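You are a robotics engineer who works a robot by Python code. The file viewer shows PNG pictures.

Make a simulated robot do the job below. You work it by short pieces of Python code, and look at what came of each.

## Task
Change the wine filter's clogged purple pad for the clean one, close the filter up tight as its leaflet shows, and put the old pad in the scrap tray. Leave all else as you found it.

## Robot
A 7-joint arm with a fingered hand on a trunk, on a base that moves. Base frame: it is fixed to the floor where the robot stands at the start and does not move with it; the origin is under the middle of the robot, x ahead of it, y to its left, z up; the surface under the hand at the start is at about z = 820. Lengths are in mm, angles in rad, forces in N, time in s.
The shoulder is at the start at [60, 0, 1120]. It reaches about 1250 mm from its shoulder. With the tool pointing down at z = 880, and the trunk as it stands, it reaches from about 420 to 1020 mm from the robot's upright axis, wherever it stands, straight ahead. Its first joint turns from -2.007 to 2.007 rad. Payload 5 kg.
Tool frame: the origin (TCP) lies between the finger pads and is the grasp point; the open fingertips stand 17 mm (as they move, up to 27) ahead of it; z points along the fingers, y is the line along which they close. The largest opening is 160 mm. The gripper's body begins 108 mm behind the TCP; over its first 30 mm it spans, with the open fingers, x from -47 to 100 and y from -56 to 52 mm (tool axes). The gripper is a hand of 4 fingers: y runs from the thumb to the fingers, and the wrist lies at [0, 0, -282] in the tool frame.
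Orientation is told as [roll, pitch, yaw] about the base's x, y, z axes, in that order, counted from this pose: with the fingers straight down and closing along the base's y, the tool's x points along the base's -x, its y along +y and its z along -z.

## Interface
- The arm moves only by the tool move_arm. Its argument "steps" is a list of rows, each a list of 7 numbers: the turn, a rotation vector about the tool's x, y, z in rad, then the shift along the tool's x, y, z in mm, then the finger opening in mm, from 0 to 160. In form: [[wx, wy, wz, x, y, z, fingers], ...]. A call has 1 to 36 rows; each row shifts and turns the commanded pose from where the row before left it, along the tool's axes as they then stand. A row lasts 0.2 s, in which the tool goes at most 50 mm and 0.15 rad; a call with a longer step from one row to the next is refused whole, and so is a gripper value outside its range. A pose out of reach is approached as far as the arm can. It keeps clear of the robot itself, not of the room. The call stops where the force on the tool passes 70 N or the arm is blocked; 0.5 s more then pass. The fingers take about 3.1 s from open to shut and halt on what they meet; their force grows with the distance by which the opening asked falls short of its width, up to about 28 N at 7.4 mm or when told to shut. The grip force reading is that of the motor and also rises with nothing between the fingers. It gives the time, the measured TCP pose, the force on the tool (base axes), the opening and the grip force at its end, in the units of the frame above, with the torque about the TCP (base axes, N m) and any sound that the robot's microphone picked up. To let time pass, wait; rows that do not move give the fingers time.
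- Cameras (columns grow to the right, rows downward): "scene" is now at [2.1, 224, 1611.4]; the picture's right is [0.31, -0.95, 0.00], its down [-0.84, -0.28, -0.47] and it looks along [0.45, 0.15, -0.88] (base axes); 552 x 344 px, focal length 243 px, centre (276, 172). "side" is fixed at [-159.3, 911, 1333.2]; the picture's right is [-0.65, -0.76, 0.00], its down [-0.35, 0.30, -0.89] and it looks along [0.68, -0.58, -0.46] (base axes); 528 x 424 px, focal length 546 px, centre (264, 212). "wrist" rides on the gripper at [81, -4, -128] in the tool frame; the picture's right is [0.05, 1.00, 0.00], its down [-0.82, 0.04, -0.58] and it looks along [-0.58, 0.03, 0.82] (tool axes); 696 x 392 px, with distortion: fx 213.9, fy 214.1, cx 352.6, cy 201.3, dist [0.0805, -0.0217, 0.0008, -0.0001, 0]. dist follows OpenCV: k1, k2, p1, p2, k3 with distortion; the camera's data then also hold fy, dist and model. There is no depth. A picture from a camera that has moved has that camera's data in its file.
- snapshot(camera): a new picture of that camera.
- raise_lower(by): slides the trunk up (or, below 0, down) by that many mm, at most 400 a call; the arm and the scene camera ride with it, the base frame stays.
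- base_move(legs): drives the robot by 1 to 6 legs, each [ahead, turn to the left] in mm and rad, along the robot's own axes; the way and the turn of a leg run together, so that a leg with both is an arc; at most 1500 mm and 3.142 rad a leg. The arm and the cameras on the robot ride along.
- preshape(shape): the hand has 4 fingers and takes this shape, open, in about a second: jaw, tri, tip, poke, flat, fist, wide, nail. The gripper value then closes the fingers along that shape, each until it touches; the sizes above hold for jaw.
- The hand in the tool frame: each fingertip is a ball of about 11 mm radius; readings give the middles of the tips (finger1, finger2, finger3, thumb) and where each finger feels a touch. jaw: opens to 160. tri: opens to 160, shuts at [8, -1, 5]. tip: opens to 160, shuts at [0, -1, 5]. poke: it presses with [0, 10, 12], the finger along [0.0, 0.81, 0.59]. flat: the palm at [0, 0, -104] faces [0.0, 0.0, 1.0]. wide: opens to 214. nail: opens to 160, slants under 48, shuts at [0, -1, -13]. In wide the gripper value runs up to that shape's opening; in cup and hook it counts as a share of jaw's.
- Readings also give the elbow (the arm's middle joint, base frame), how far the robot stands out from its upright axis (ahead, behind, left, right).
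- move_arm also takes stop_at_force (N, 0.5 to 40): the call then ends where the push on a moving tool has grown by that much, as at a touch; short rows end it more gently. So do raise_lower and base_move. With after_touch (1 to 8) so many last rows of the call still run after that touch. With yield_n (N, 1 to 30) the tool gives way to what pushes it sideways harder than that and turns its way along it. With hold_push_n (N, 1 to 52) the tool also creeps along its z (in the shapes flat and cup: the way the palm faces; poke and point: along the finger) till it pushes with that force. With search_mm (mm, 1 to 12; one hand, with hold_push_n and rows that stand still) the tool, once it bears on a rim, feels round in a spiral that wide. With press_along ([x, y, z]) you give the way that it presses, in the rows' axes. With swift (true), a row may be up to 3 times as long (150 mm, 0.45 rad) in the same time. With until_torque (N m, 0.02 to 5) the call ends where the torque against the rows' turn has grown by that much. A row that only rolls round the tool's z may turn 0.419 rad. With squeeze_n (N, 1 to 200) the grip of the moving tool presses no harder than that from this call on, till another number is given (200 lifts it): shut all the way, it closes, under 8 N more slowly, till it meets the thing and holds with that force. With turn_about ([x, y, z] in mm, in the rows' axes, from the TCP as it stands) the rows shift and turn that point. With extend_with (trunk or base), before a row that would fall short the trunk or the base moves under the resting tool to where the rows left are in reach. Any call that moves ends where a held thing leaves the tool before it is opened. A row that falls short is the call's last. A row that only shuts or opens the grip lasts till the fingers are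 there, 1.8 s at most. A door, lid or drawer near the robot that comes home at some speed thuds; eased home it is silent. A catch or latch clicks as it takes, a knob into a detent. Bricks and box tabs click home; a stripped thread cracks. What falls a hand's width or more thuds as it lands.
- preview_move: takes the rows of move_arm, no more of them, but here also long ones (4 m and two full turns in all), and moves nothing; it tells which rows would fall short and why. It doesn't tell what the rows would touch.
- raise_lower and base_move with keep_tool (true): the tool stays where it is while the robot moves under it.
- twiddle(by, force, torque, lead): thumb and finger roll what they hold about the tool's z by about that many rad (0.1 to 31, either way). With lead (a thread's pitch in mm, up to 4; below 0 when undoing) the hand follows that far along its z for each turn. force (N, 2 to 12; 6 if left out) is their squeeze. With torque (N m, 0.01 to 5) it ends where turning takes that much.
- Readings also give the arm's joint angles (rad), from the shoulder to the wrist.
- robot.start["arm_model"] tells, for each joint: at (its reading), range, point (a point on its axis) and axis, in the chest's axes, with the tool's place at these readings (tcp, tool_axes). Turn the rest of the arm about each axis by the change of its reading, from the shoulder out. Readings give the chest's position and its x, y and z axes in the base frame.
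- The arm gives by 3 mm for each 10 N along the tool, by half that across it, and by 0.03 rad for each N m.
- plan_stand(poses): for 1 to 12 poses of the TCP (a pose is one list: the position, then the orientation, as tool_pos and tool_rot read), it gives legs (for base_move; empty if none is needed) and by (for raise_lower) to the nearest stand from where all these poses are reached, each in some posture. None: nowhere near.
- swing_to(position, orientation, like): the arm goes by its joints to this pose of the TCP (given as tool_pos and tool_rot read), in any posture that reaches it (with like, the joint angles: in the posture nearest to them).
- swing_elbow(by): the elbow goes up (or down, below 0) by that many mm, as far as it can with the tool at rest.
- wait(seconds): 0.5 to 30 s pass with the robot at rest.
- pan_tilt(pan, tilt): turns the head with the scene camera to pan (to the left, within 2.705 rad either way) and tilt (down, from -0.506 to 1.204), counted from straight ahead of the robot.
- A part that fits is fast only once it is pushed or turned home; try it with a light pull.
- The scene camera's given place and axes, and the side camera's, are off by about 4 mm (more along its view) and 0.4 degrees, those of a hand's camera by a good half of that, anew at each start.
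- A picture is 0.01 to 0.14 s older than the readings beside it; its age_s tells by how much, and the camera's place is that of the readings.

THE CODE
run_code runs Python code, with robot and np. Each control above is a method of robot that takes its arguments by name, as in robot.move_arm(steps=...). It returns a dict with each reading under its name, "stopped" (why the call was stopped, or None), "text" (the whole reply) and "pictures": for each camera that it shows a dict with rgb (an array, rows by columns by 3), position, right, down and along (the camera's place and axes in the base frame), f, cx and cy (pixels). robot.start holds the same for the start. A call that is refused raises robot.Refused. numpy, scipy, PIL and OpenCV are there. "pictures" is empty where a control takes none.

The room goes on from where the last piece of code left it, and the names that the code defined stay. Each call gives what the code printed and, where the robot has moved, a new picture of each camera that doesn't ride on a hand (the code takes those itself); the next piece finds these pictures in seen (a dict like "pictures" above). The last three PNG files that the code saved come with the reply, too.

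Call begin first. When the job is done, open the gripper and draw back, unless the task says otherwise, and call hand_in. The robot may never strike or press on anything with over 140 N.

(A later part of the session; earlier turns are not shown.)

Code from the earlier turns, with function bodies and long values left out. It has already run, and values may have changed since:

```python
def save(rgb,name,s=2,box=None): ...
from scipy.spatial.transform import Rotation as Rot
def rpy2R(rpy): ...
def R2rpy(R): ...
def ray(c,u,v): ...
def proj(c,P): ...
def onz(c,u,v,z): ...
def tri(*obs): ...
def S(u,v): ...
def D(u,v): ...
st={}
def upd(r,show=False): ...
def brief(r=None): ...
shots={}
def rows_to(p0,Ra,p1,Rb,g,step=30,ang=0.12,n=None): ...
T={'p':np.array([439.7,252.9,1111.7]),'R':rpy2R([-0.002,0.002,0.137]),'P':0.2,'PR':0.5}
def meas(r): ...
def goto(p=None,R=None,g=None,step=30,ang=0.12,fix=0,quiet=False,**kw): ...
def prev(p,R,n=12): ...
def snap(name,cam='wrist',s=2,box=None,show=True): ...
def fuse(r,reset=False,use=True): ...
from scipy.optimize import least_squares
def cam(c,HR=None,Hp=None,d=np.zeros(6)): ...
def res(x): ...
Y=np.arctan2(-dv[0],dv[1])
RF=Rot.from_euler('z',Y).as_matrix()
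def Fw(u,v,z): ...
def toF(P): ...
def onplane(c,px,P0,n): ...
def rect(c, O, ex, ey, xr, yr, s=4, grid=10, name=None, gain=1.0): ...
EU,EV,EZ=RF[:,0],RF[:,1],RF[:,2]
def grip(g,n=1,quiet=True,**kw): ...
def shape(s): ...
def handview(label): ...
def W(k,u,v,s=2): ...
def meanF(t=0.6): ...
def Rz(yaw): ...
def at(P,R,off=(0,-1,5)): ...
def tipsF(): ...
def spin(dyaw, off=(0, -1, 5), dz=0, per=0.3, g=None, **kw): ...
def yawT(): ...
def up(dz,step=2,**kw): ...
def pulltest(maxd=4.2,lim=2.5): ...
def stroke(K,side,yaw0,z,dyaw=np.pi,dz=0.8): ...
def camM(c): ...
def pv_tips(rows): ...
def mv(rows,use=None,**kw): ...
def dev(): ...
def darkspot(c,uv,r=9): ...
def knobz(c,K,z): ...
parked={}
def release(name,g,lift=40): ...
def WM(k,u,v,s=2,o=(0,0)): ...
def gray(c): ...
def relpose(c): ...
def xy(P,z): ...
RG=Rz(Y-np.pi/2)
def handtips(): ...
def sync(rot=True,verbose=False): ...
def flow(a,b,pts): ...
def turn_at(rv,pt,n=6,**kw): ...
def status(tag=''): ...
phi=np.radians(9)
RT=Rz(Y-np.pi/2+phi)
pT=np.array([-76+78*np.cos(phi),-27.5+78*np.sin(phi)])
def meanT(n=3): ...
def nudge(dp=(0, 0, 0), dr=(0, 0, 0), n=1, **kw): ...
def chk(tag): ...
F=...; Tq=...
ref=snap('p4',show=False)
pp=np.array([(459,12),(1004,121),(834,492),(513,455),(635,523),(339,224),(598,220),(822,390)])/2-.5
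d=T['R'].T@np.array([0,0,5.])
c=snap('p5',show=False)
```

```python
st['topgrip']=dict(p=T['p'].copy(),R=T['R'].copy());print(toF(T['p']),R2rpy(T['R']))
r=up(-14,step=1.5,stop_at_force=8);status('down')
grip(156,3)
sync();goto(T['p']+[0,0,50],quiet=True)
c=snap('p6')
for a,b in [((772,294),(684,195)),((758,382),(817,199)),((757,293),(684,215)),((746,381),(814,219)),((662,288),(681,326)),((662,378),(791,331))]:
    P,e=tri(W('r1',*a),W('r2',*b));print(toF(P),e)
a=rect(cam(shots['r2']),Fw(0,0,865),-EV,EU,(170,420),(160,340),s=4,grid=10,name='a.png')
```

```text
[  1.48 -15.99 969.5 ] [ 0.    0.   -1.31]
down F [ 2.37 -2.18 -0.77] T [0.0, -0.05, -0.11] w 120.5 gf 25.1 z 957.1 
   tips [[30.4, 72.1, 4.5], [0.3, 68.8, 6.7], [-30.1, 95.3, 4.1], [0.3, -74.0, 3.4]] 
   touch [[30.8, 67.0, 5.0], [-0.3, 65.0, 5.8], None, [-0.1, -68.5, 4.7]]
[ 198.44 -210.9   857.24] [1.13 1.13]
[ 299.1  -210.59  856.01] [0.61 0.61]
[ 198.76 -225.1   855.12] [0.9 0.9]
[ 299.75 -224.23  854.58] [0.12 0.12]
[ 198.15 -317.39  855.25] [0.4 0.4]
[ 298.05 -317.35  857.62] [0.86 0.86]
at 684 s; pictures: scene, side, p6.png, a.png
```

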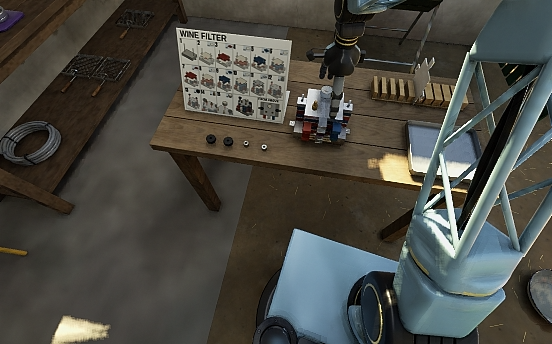

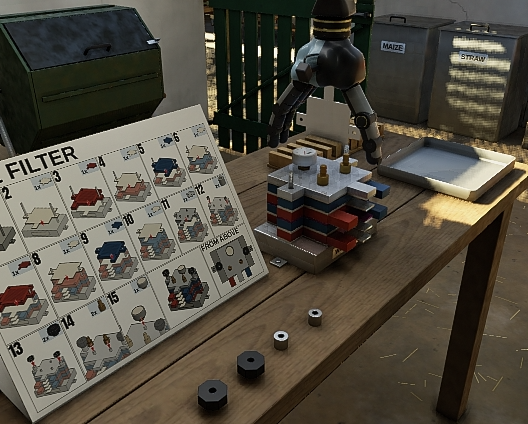

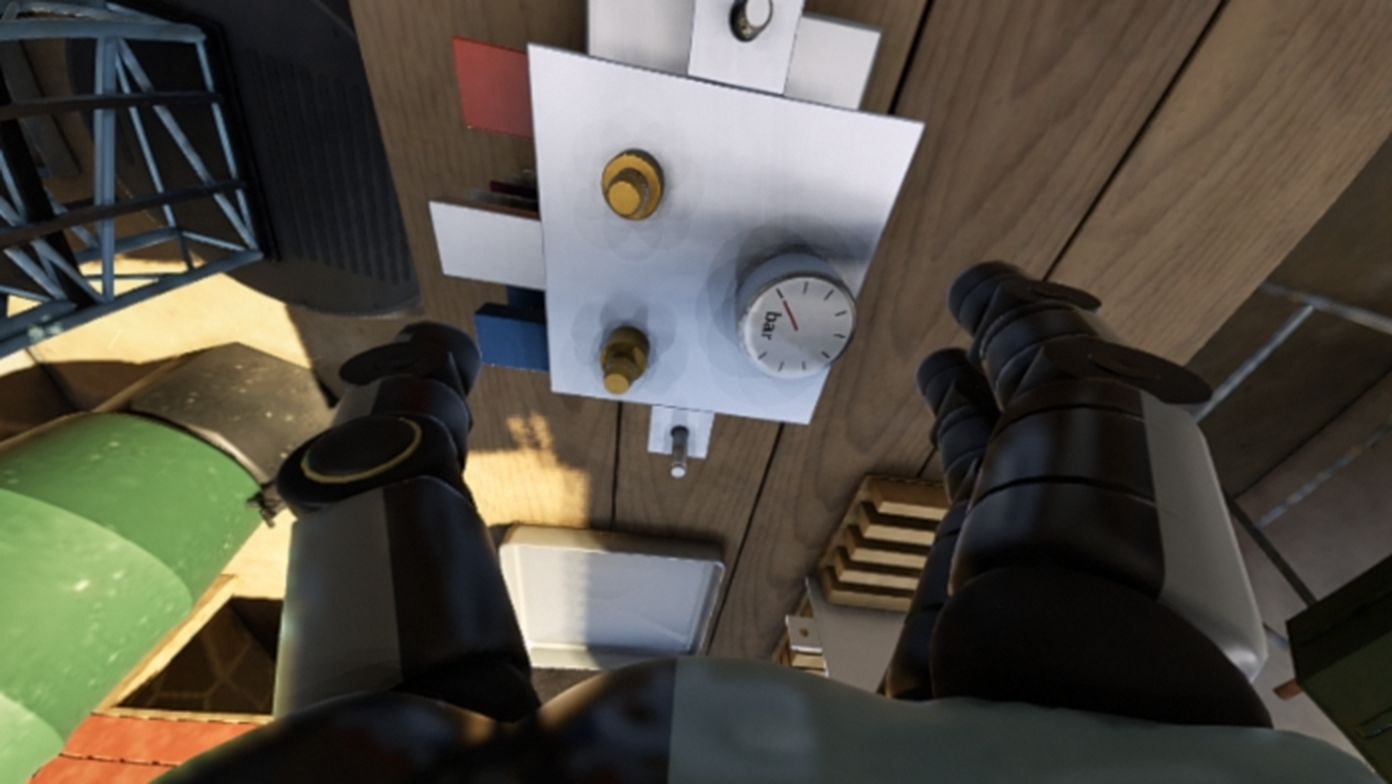

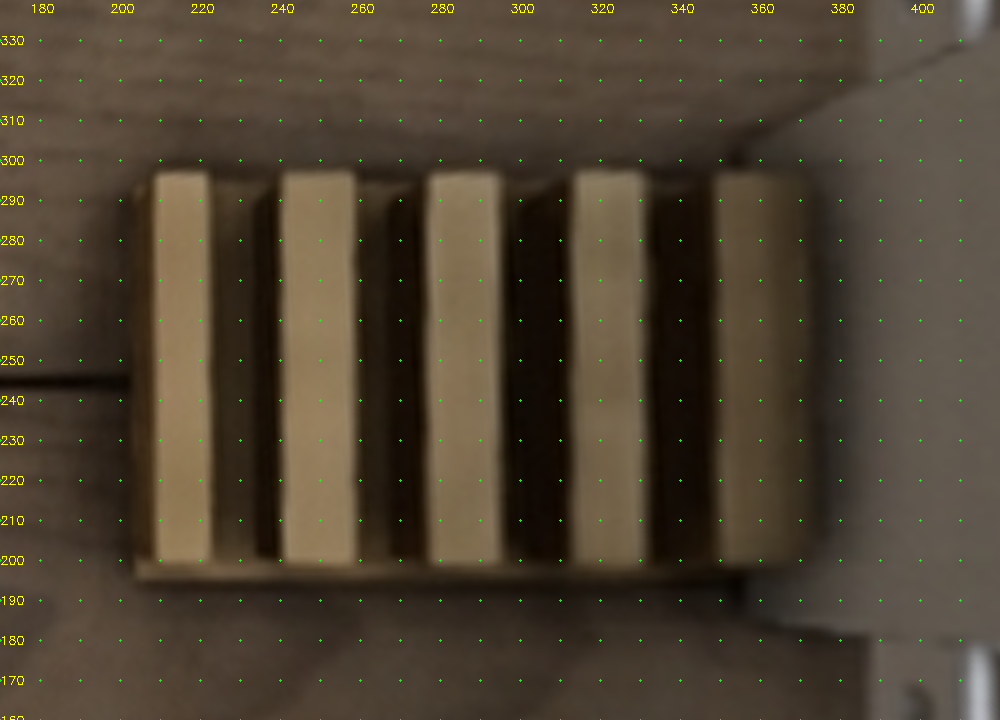

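```python
RT2=RT@Rot.from_rotvec([-0.016,0,0]).as_matrix()
goto(Fw(1.2,-15.6,1000),RT2,quiet=True)
goto(Fw(1.2,-15.6,954.5),RT2,step=8,stop_at_force=5,quiet=True)
grip(120,3)
st['gc']=114
nudge([0.3,-0.4,0],[0,0,-0.04],n=2)
c=snap('p3',show=False)
up(14,step=2)
F=status('up')
c=snap('p4')
c=snap('s2',cam='side',s=5,box=(240,100,420,280))
print(toF(T['p']),R2rpy(T['R']))
```

```text
up F [ 5.71 -3.81 -9.96] T [-0.16, -0.05, -0.59] w 120.9 gf 25.8 z 963.1 
   tips [[29.8, 71.3, 5.7], [-0.2, 67.6, 5.9], [-29.7, 95.1, 3.7], [0.5, -74.9, 3.7]] 
   touch [[31.6, 66.8, 6.3], [0.0, 63.5, 5.4], None, [0.2, -69.2, 4.1]]
[  1.44 -16.04 968.5 ] [ 0.02  0.   -1.31]
at 693 s; pictures: scene, side, p4.png, s2.png
```

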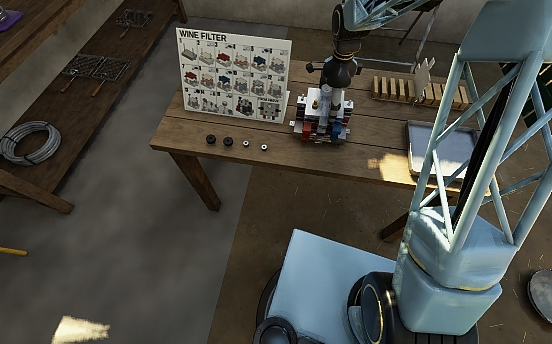

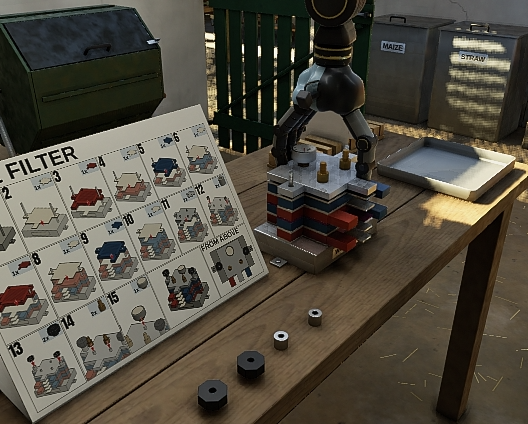

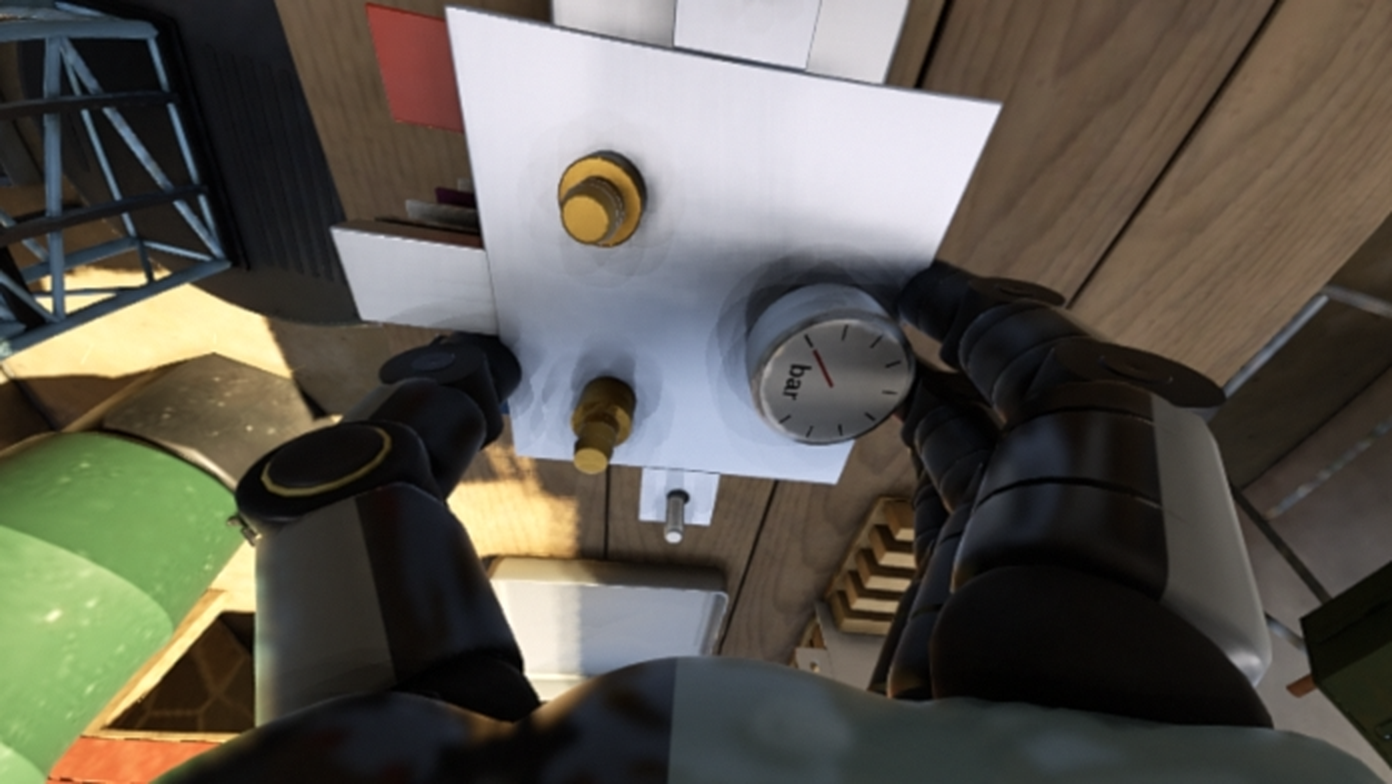

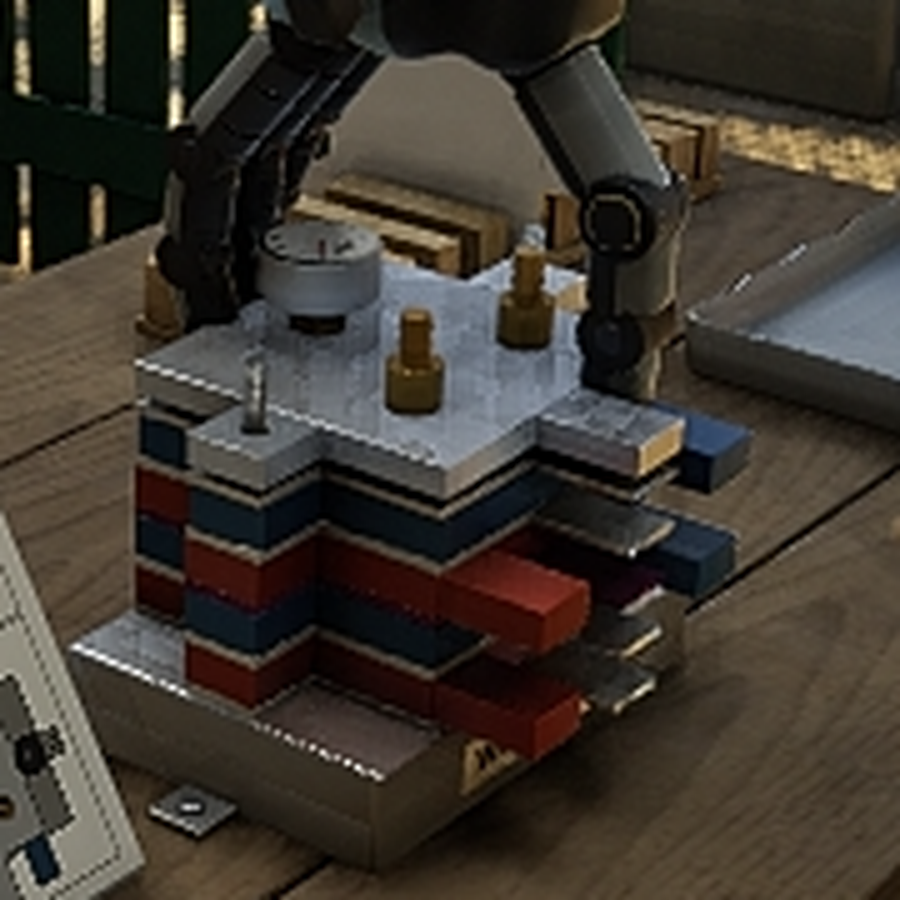

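```python
nudge([0.8,-0.6,0],[0,0,-0.03]);F=status('relieved')
c=snap('p7',s=4,box=(160,0,520,290))
ident=dict(Tp=np.zeros(3),TR=np.eye(3))
def toolcam(c): 
    o=dict(c);o.update(ident);return cam(o)
def pnp(c,obj,uv,R0_,p0_):
    # pose of object in the frame of camera dict c
    obj=np.array(obj,float);uv=np.array(uv,float)
    f=lambda x:(proj(c,obj@(Rot.from_rotvec(x[3:]).as_matrix()@R0_).T+p0_+x[:3])-uv).ravel()
    s=least_squares(f,np.zeros(6),x_scale=[1,1,1,.01,.01,.01])
    return Rot.from_rotvec(s.x[3:]).as_matrix()@R0_,p0_+s.x[:3],np.sqrt(np.mean(s.fun**2))
Rinit=RT.T@RF;pinit=RT.T@(Fw(0,0,953.5)-Fw(1,-15,955.5))
obj=[(-66,66,0),(66,66,0),(66,-66,0),(-66,-66,0),(-106,14,0),(-16,-99,0),(16,-99,0)]
def rep(tag,R,p,e):
    print(tag,'err',round(e,2),'centre',p,'rpy',Rot.from_matrix(R@Rinit.T).as_rotvec().round(3).tolist(),'top z at thumb, f2, f1',[(R@np.array(q)+p)[2].round(1) for q in[(-66,-27,0),(66,-5,0),(66,25,0)]])
for tag,uv in [('try5 closed',[(457,5),(1017,127),(831,492),(512,454),(332,223),(635,521),(705,528)]),('try5 hang',[(459,12),(1004,121),(834,492),(513,455),(339,224),(635,523),(707,530)]),('try6',[(446,7),(1002,102),(837,483),(515,456),(331,227),(639,519),(711,525)])]:
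    rep(tag,*pnp(toolcam(c),obj,np.array(uv)/2-.5,Rinit,pinit))
rep('try5 end',*pnp(toolcam(c),obj,np.array([(275,19),(1378,240),(1029,983),(390,911),(36,454),(634,1045),(775,1058)])/4-.5+[160,0],Rinit,pinit))
```

```text
relieved F [ 2.2  -5.18 -7.89] T [-0.09, -0.04, -0.13] w 120.4 gf 24.5 z 963.5 
   tips [[29.9, 70.1, 6.1], [-0.2, 67.6, 5.9], [-29.7, 95.1, 3.7], [0.5, -74.9, 3.7]] 
   touch [[31.3, 65.6, 6.3], [-0.1, 63.3, 6.6], None, [-0.2, -69.5, 4.7]]
try5 closed err 0.49 centre [17.48  1.17 -0.76] rpy [0.006, 0.005, -0.038] top z at thumb, f2, f1 [np.float64(-1.1), np.float64(-0.3), np.float64(-0.5)]
try5 hang err 0.49 centre [17.66  0.31  1.27] rpy [-0.001, -0.03, -0.052] top z at thumb, f2, f1 [np.float64(0.8), np.float64(0.8), np.float64(1.7)]
try6 err 0.58 centre [19.59 -0.08  1.54] rpy [0.016, -0.02, -0.075] top z at thumb, f2, f1 [np.float64(0.0), np.float64(2.3), np.float64(3.0)]
try5 end err 0.36 centre [17.75  0.89  0.53] rpy [0.002, -0.017, -0.053] top z at thumb, f2, f1 [np.float64(0.1), np.float64(0.5), np.float64(1.0)]
at 694 s; pictures: scene, side, p7.png
```

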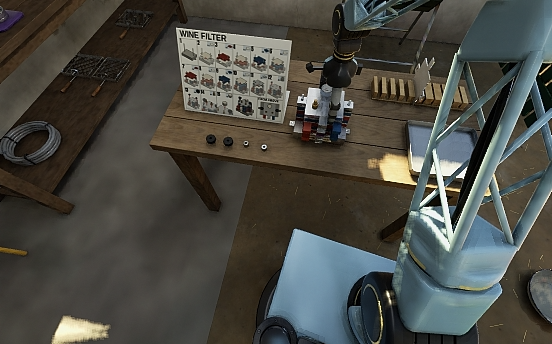

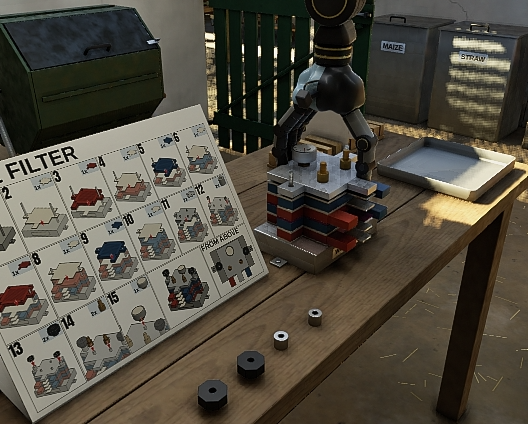

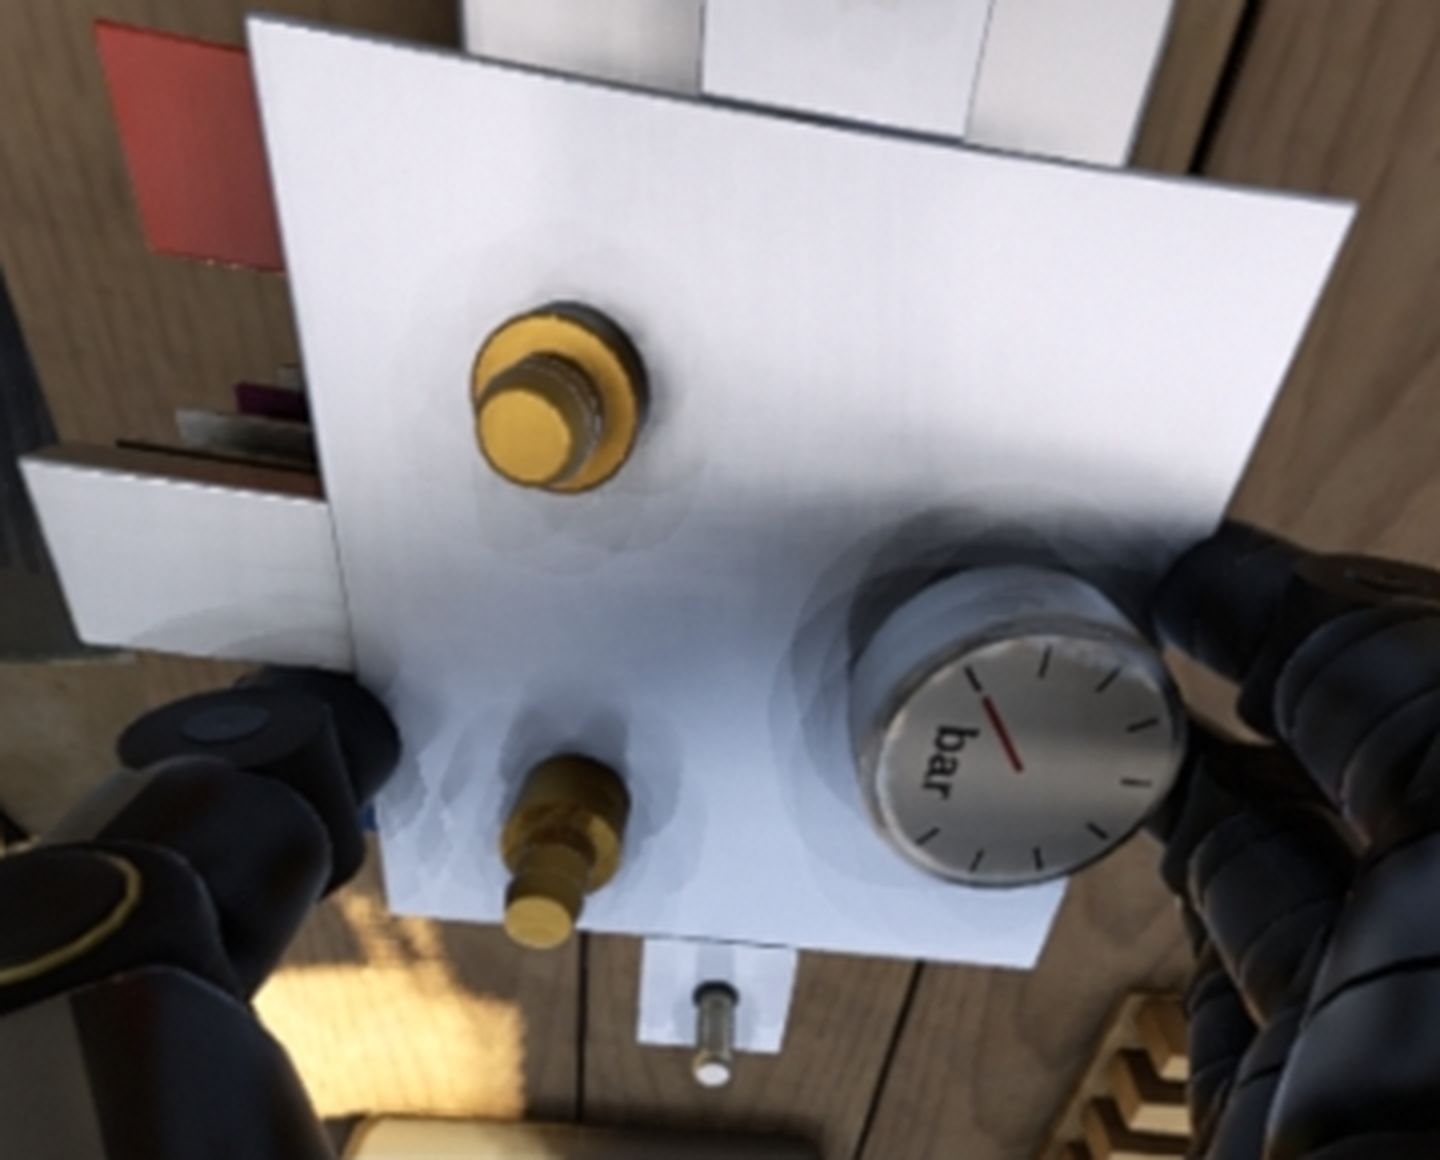

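```python
def smooth(wps,g=None):
    # wps: list of (p,R,n); cosine-eased segments from the present aim
    g=st['gc'] if g is None else g
    rows=[];p0,Ra=T['p'].copy(),T['R'].copy();Rc=Ra.copy();pc=p0.copy()
    for p1,Rb,n in wps:
        p1=np.array(p1,float);Rb=Ra if Rb is None else Rb
        rv=Rot.from_matrix(Ra.T@Rb).as_rotvec()
        for i in range(1,n+1):
            s=0.5-0.5*np.cos(np.pi*i/n)
            p=p0+s*(p1-p0);R=Ra@Rot.from_rotvec(s*rv).as_matrix()
            rows.append([*map(float,Rot.from_matrix(Rc.T@R).as_rotvec()),*map(float,Rc.T@(p-pc)),float(g)]);Rc,pc=R,p
        p0,Ra=p1,Rb
    return rows
nudge([0.3,-1.0,0],[0,0,-0.006]);F=meanF(0.5);print(F,st['r']['wrist_torque'])
st['topgrip']=dict(p=T['p'].copy(),R=T['R'].copy())
pA=T['p']+[0,0,48];off=T['p']-Fw(0,0,T['p'][2])
pB=Fw(249,-258,pA[2])+off;pC=xy(pB,884)
rows=smooth([(pA,None,9),(pB,None,15),(pC,None,9)])
print(robot.preview_move(steps=rows)['text'].split('\n')[0])
r=mv(rows[:9]);brief();print(st['r']['fingertips'])
c=snap('p8',show=False)
```

```text
[ 2.3 -3.2 -8. ] [-0.11, -0.07, 0.06]
every row is in reach
t 697.2 pos [459.0, 241.0, 1015.3] rot [0.017, -0.004, -1.345] F [-0.4, 1.1, -6.8] T [-0.16, -0.08, 0.02] w 120.3 gf 24.3 stop None
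    touch: [[31.3, 64.8, 6.0], [-0.3, 62.1, 5.5], -, [0.2, -70.9, 1.6]] | joints allow a turn about the tool's z of: [3.665, -4.014]
[[30.7, 68.6, 5.5], [-0.5, 66.9, 6.2], [-29.7, 95.1, 3.7], [0.5, -75.4, 3.4]]
at 697 s; pictures: scene, side
```

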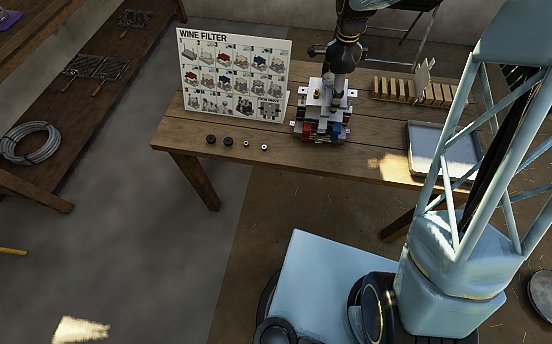

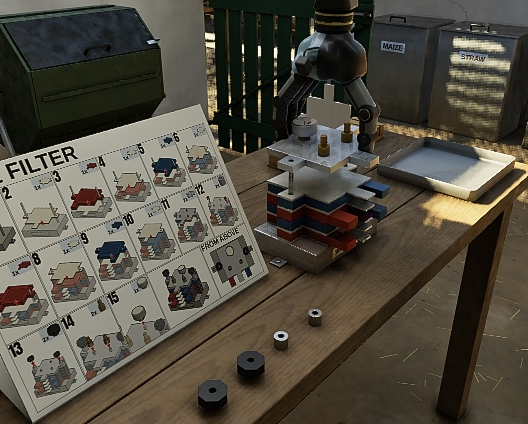

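```python
r=mv(rows[9:]);brief();c=snap('p9',show=False)
r=up(-20,step=2,stop_at_force=7);brief();print(toF(T['p']))
F=status('down')
c=snap('p10')
```

```text
t 702.6 pos [742.6, 21.2, 884.2] rot [0.017, -0.002, -1.345] F [-1.0, -0.3, -7.2] T [-0.14, -0.06, 0.0] w 120.3 gf 24.3 stop None
    touch: [[31.6, 65.1, 6.0], [-0.5, 63.4, 5.7], -, [0.1, -69.8, 2.1]] | joints allow a turn about the tool's z of: [3.491, -3.142]
t 704.6 pos [743.7, 21.2, 874.1] rot [0.019, 0.006, -1.343] F [-0.5, -0.1, -3.3] T [0.16, -0.12, 0.0] w 120.3 gf 25.1 stop stopped in row 8: the force on the tool changed by as much as was asked; the commanded pose now lies on the row's line, as far along as the tool got
    touch: [[31.2, 64.8, 6.0], [-0.4, 62.6, 6.4], -, [0.0, -70.1, 1.4]] | joints allow a turn about the tool's z of: [3.491, -3.142] | stopped in row 8: the force on the tool changed by as much as was asked; the commanded pose now lies on the row's line, as far along as the tool got
[ 251.   -276.54  874.33]
down F [ 0.27 -0.43 -3.49] T [0.13, -0.12, -0.04] w 120.3 gf 24.2 z 875.0 
   tips [[30.7, 68.6, 5.5], [-0.5, 66.9, 6.2], [-29.7, 95.1, 3.7], [0.5, -75.4, 3.4]] 
   touch [[30.5, 65.4, 6.3], [0.2, 63.2, 5.7], None, [-0.2, -70.3, 1.4]]
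at 705 s; pictures: scene, side, p10.png
```

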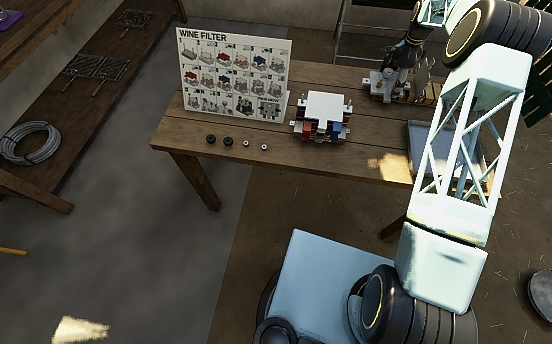

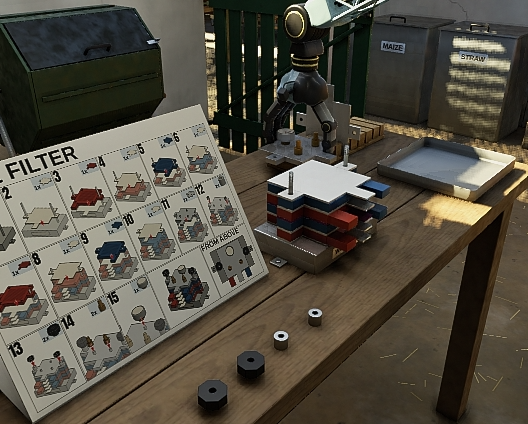

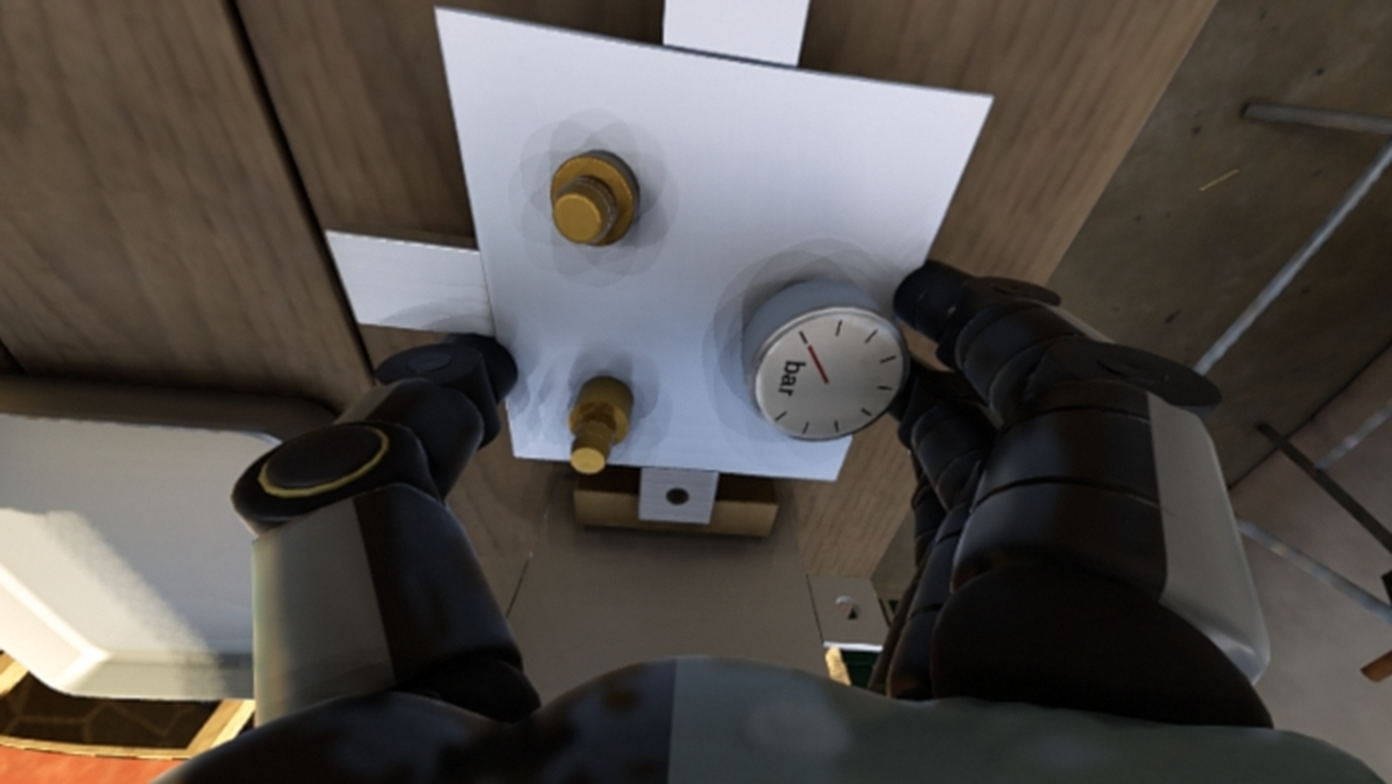

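```python
for i in range(5):
    up(-1.2);F=meanF(0.5);print(F,st['r']['wrist_torque'])
    if F[2]>0.5: break
parked['top']=dict(p=T['p'].copy(),R=T['R'].copy())
grip(126,1);grip(156,2);print(meanF())
sync();goto(T['p']+[0,0,70],step=12,quiet=True)
c=snap('p11')
```

```text
[-0.07 -0.8  -2.86] [0.2, -0.15, -0.02]
[-0.8  -0.55 -0.76] [0.19, -0.21, -0.02]
[-1.05 -0.25  0.26] [0.18, -0.19, -0.02]
[-2.43  1.32  3.89] [0.23, -0.14, 0.02]
  ! big offset [0.36 1.32 5.97]
sync dp [0.2  0.18 0.03] dr [-0.09 -1.38  1.45] res 0.29
[-0.42 -0.41  0.14]
at 715 s; pictures: scene, side, p11.png
```

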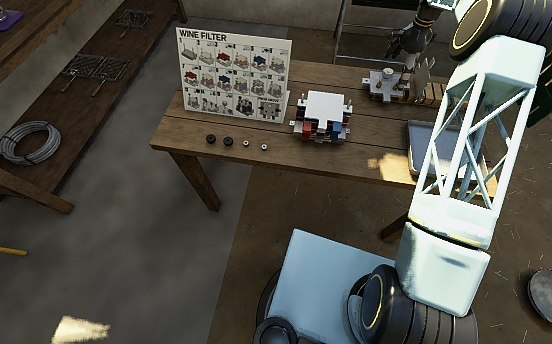

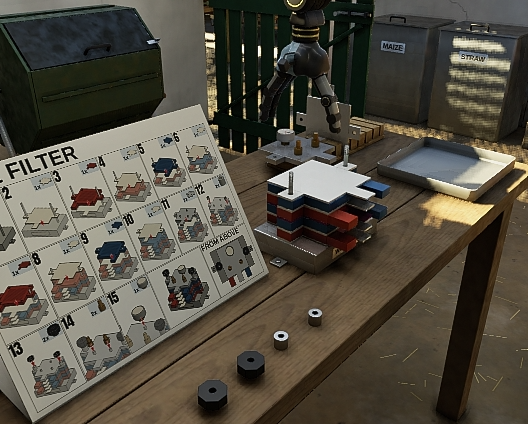

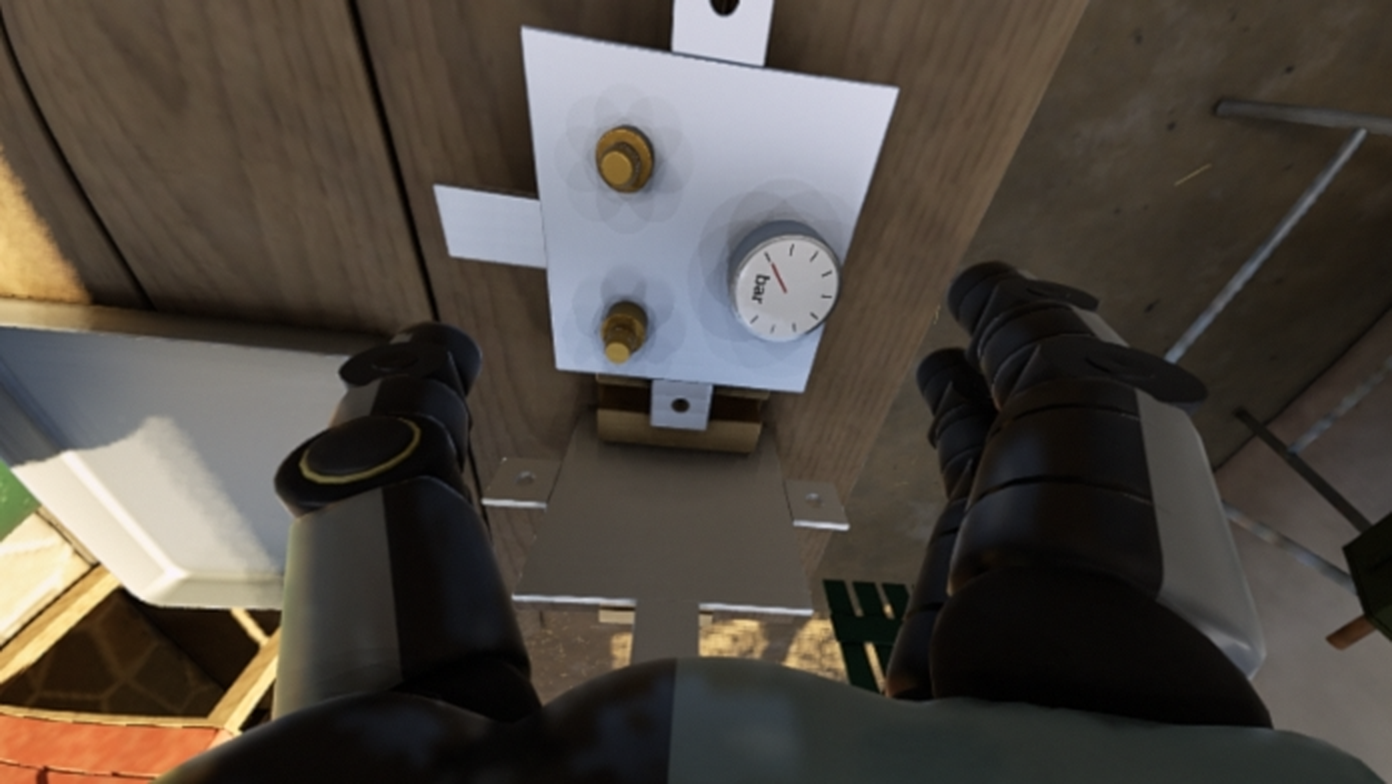

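```python
goto(T['p']+[0,30,110],quiet=True)
phi=np.radians(12);RB=Rz(Y-np.pi/2-phi)@Rot.from_rotvec([-0.012,0,0]).as_matrix()
goto(Fw(1.5,11.8,1050),RB,quiet=True)
shape('jaw');grip(157,1)
sync(verbose=True)
goto(Fw(1.5,11.8,1000),RB,quiet=True)
c=snap('b0')
goto(Fw(1.5,11.8,935.5),RB,step=8,stop_at_force=5)
status('open')
grip(115,4,squeeze_n=14);status('shut')
c=snap('b1')
```

```text
sync dp [ 0.54  0.55 -0.46] dr [-1.09  0.23  0.38] res 0.37
t 724.8 pos [452.6, 270.3, 934.6] rot [0.012, -0.001, -1.631] F [0.0, 0.5, 0.6] T [0.01, 0.05, 0.07] w 156.9 gf 0.0 stop stopped in row 9: the force on the tool changed by as much as was asked; the commanded pose now lies on the row's line, as far along as the tool got
    touch: [-, -, -, [5.6, -97.8, 14.0]] | joints allow a turn about the tool's z of: [3.316, -4.363] | stopped in row 9: the force on the tool changed by as much as was asked; the commanded pose now lies on the row's line, as far along as the tool got
    est [452.82 269.05 935.42] [0.012, 0.0, -1.632]
open F [-0.06 -0.94  0.58] T [0.01, 0.09, 0.03] w 158.2 gf 0.0 z 934.8 
   tips [[29.9, 89.0, 5.9], [-0.2, 88.6, 6.2], [-30.3, 89.2, 6.7], [-0.2, -90.5, 5.4]] 
   touch [None, None, None, [4.0, -93.2, 13.4]]
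shut F [2.86 1.07 1.35] T [0.04, 0.01, 0.61] w 119.7 gf 14.2 z 934.5 
   tips [[30.4, 65.3, 5.5], [0.2, 70.4, 5.7], [-29.5, 75.4, 5.3], [0.5, -76.0, 3.8]] 
   touch [[29.3, 60.4, 5.4], [-1.6, 65.7, 5.5], [-31.1, 69.9, 6.6], [1.1, -69.8, 1.1]]
at 728 s; pictures: scene, side, b0.png, b1.png
```

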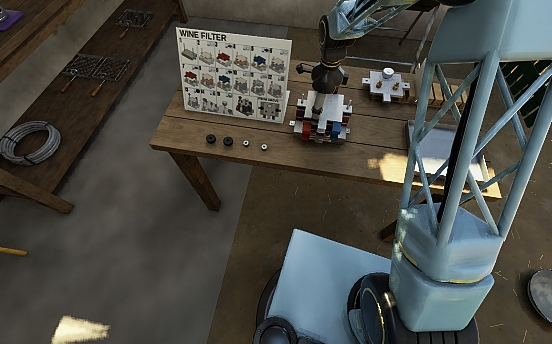

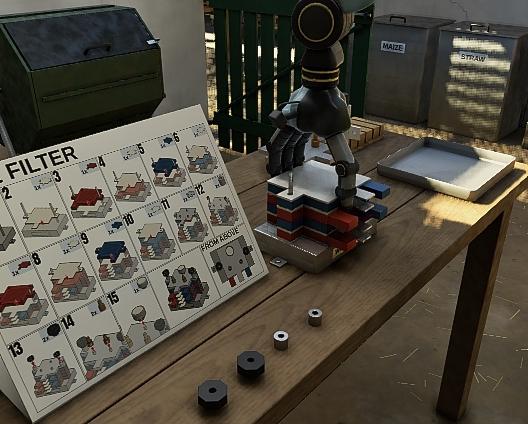

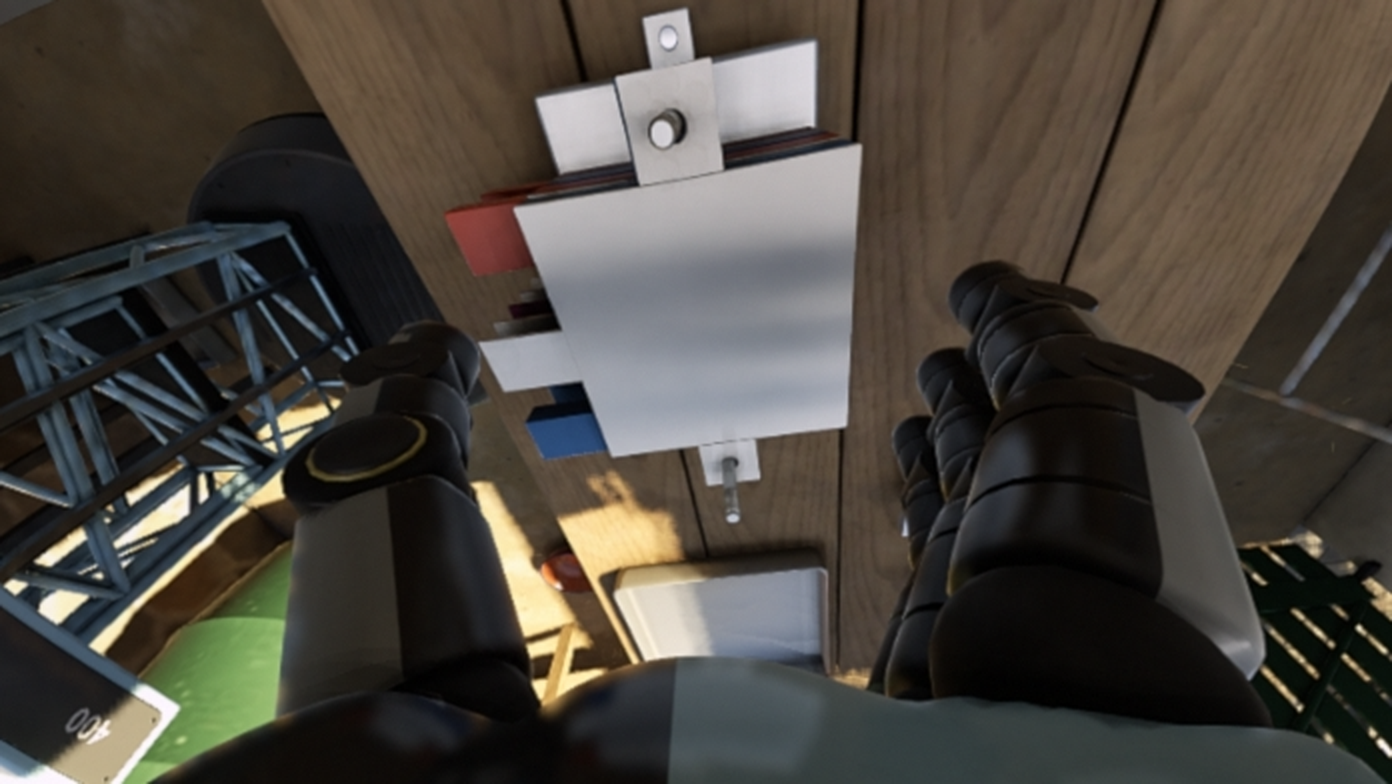

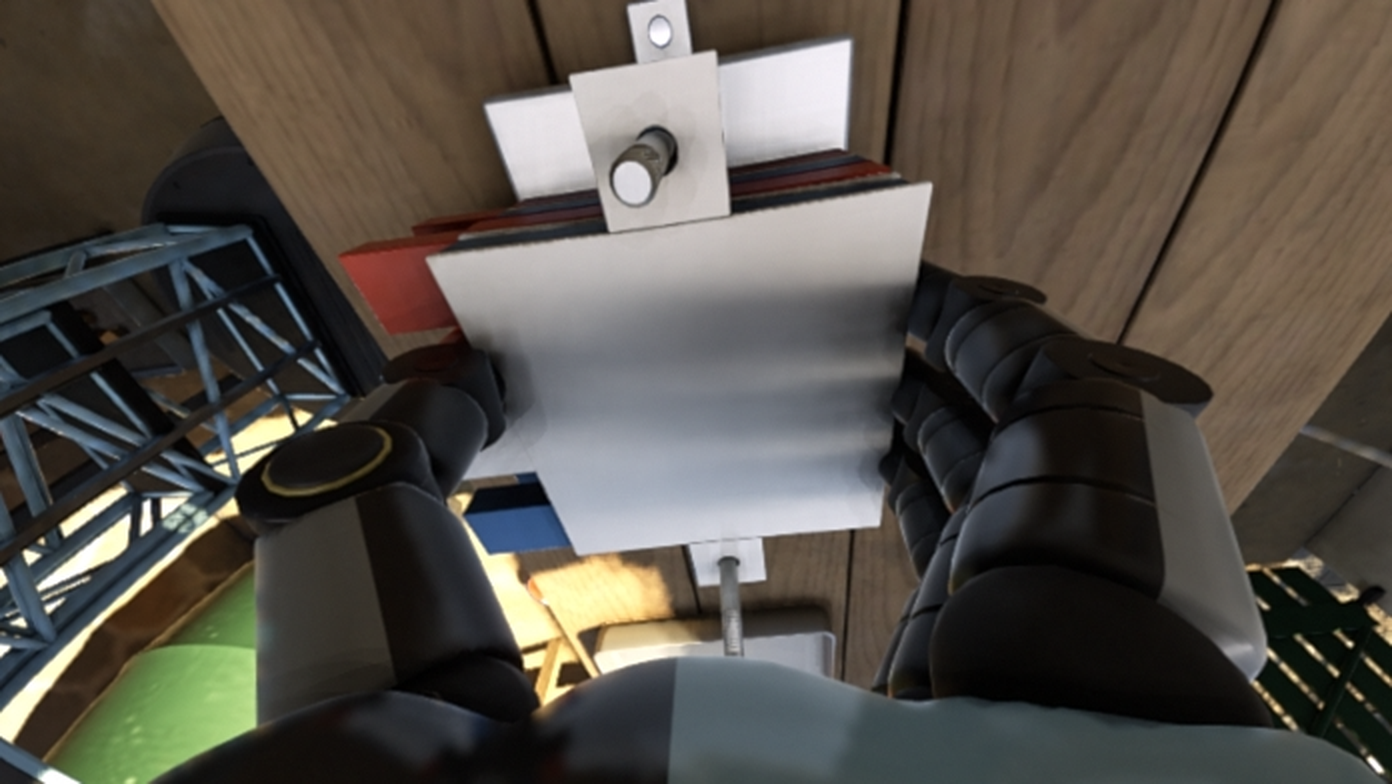

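```python
def relieve(n=4,kf=0.2,kt=0.05,Fz=None):
    for i in range(n):
        F,Tq=meanT(2);print('  rel',F,Tq)
        if np.linalg.norm(F[:2])<1.0 and abs(Tq[2])<0.06: break
        nudge([kf*F[0],kf*F[1],0],[0,0,kt*Tq[2]])
    return F,Tq
nudge([0.4,0.1,0],[0,0,0.025],n=2)
up(10,step=2)
relieve()
status('hang')
c=snap('b2')
c=snap('s2',cam='side',s=5,box=(240,100,420,280))
```

```text
rel [ 2.54  3.62 -4.71] [ 0.12 -0.01  0.39]
  rel [ 0.06  2.77 -2.72] [ 0.05 -0.04  0.06]
  rel [-0.33  0.35 -2.21] [ 0.04 -0.02 -0.01]
hang F [-0.19 -0.25 -2.05] T [0.03, -0.03, 0.05] w 118.8 gf 13.5 z 945.9 
   tips [[29.5, 64.1, 6.1], [0.1, 69.9, 6.2], [-29.9, 74.3, 5.6], [0.5, -76.0, 3.8]] 
   touch [[29.8, 59.5, 5.6], [-1.0, 64.1, 6.7], [-31.0, 69.1, 6.0], [1.2, -70.2, -0.1]]
at 734 s; pictures: scene, side, b2.png, s2.png
```

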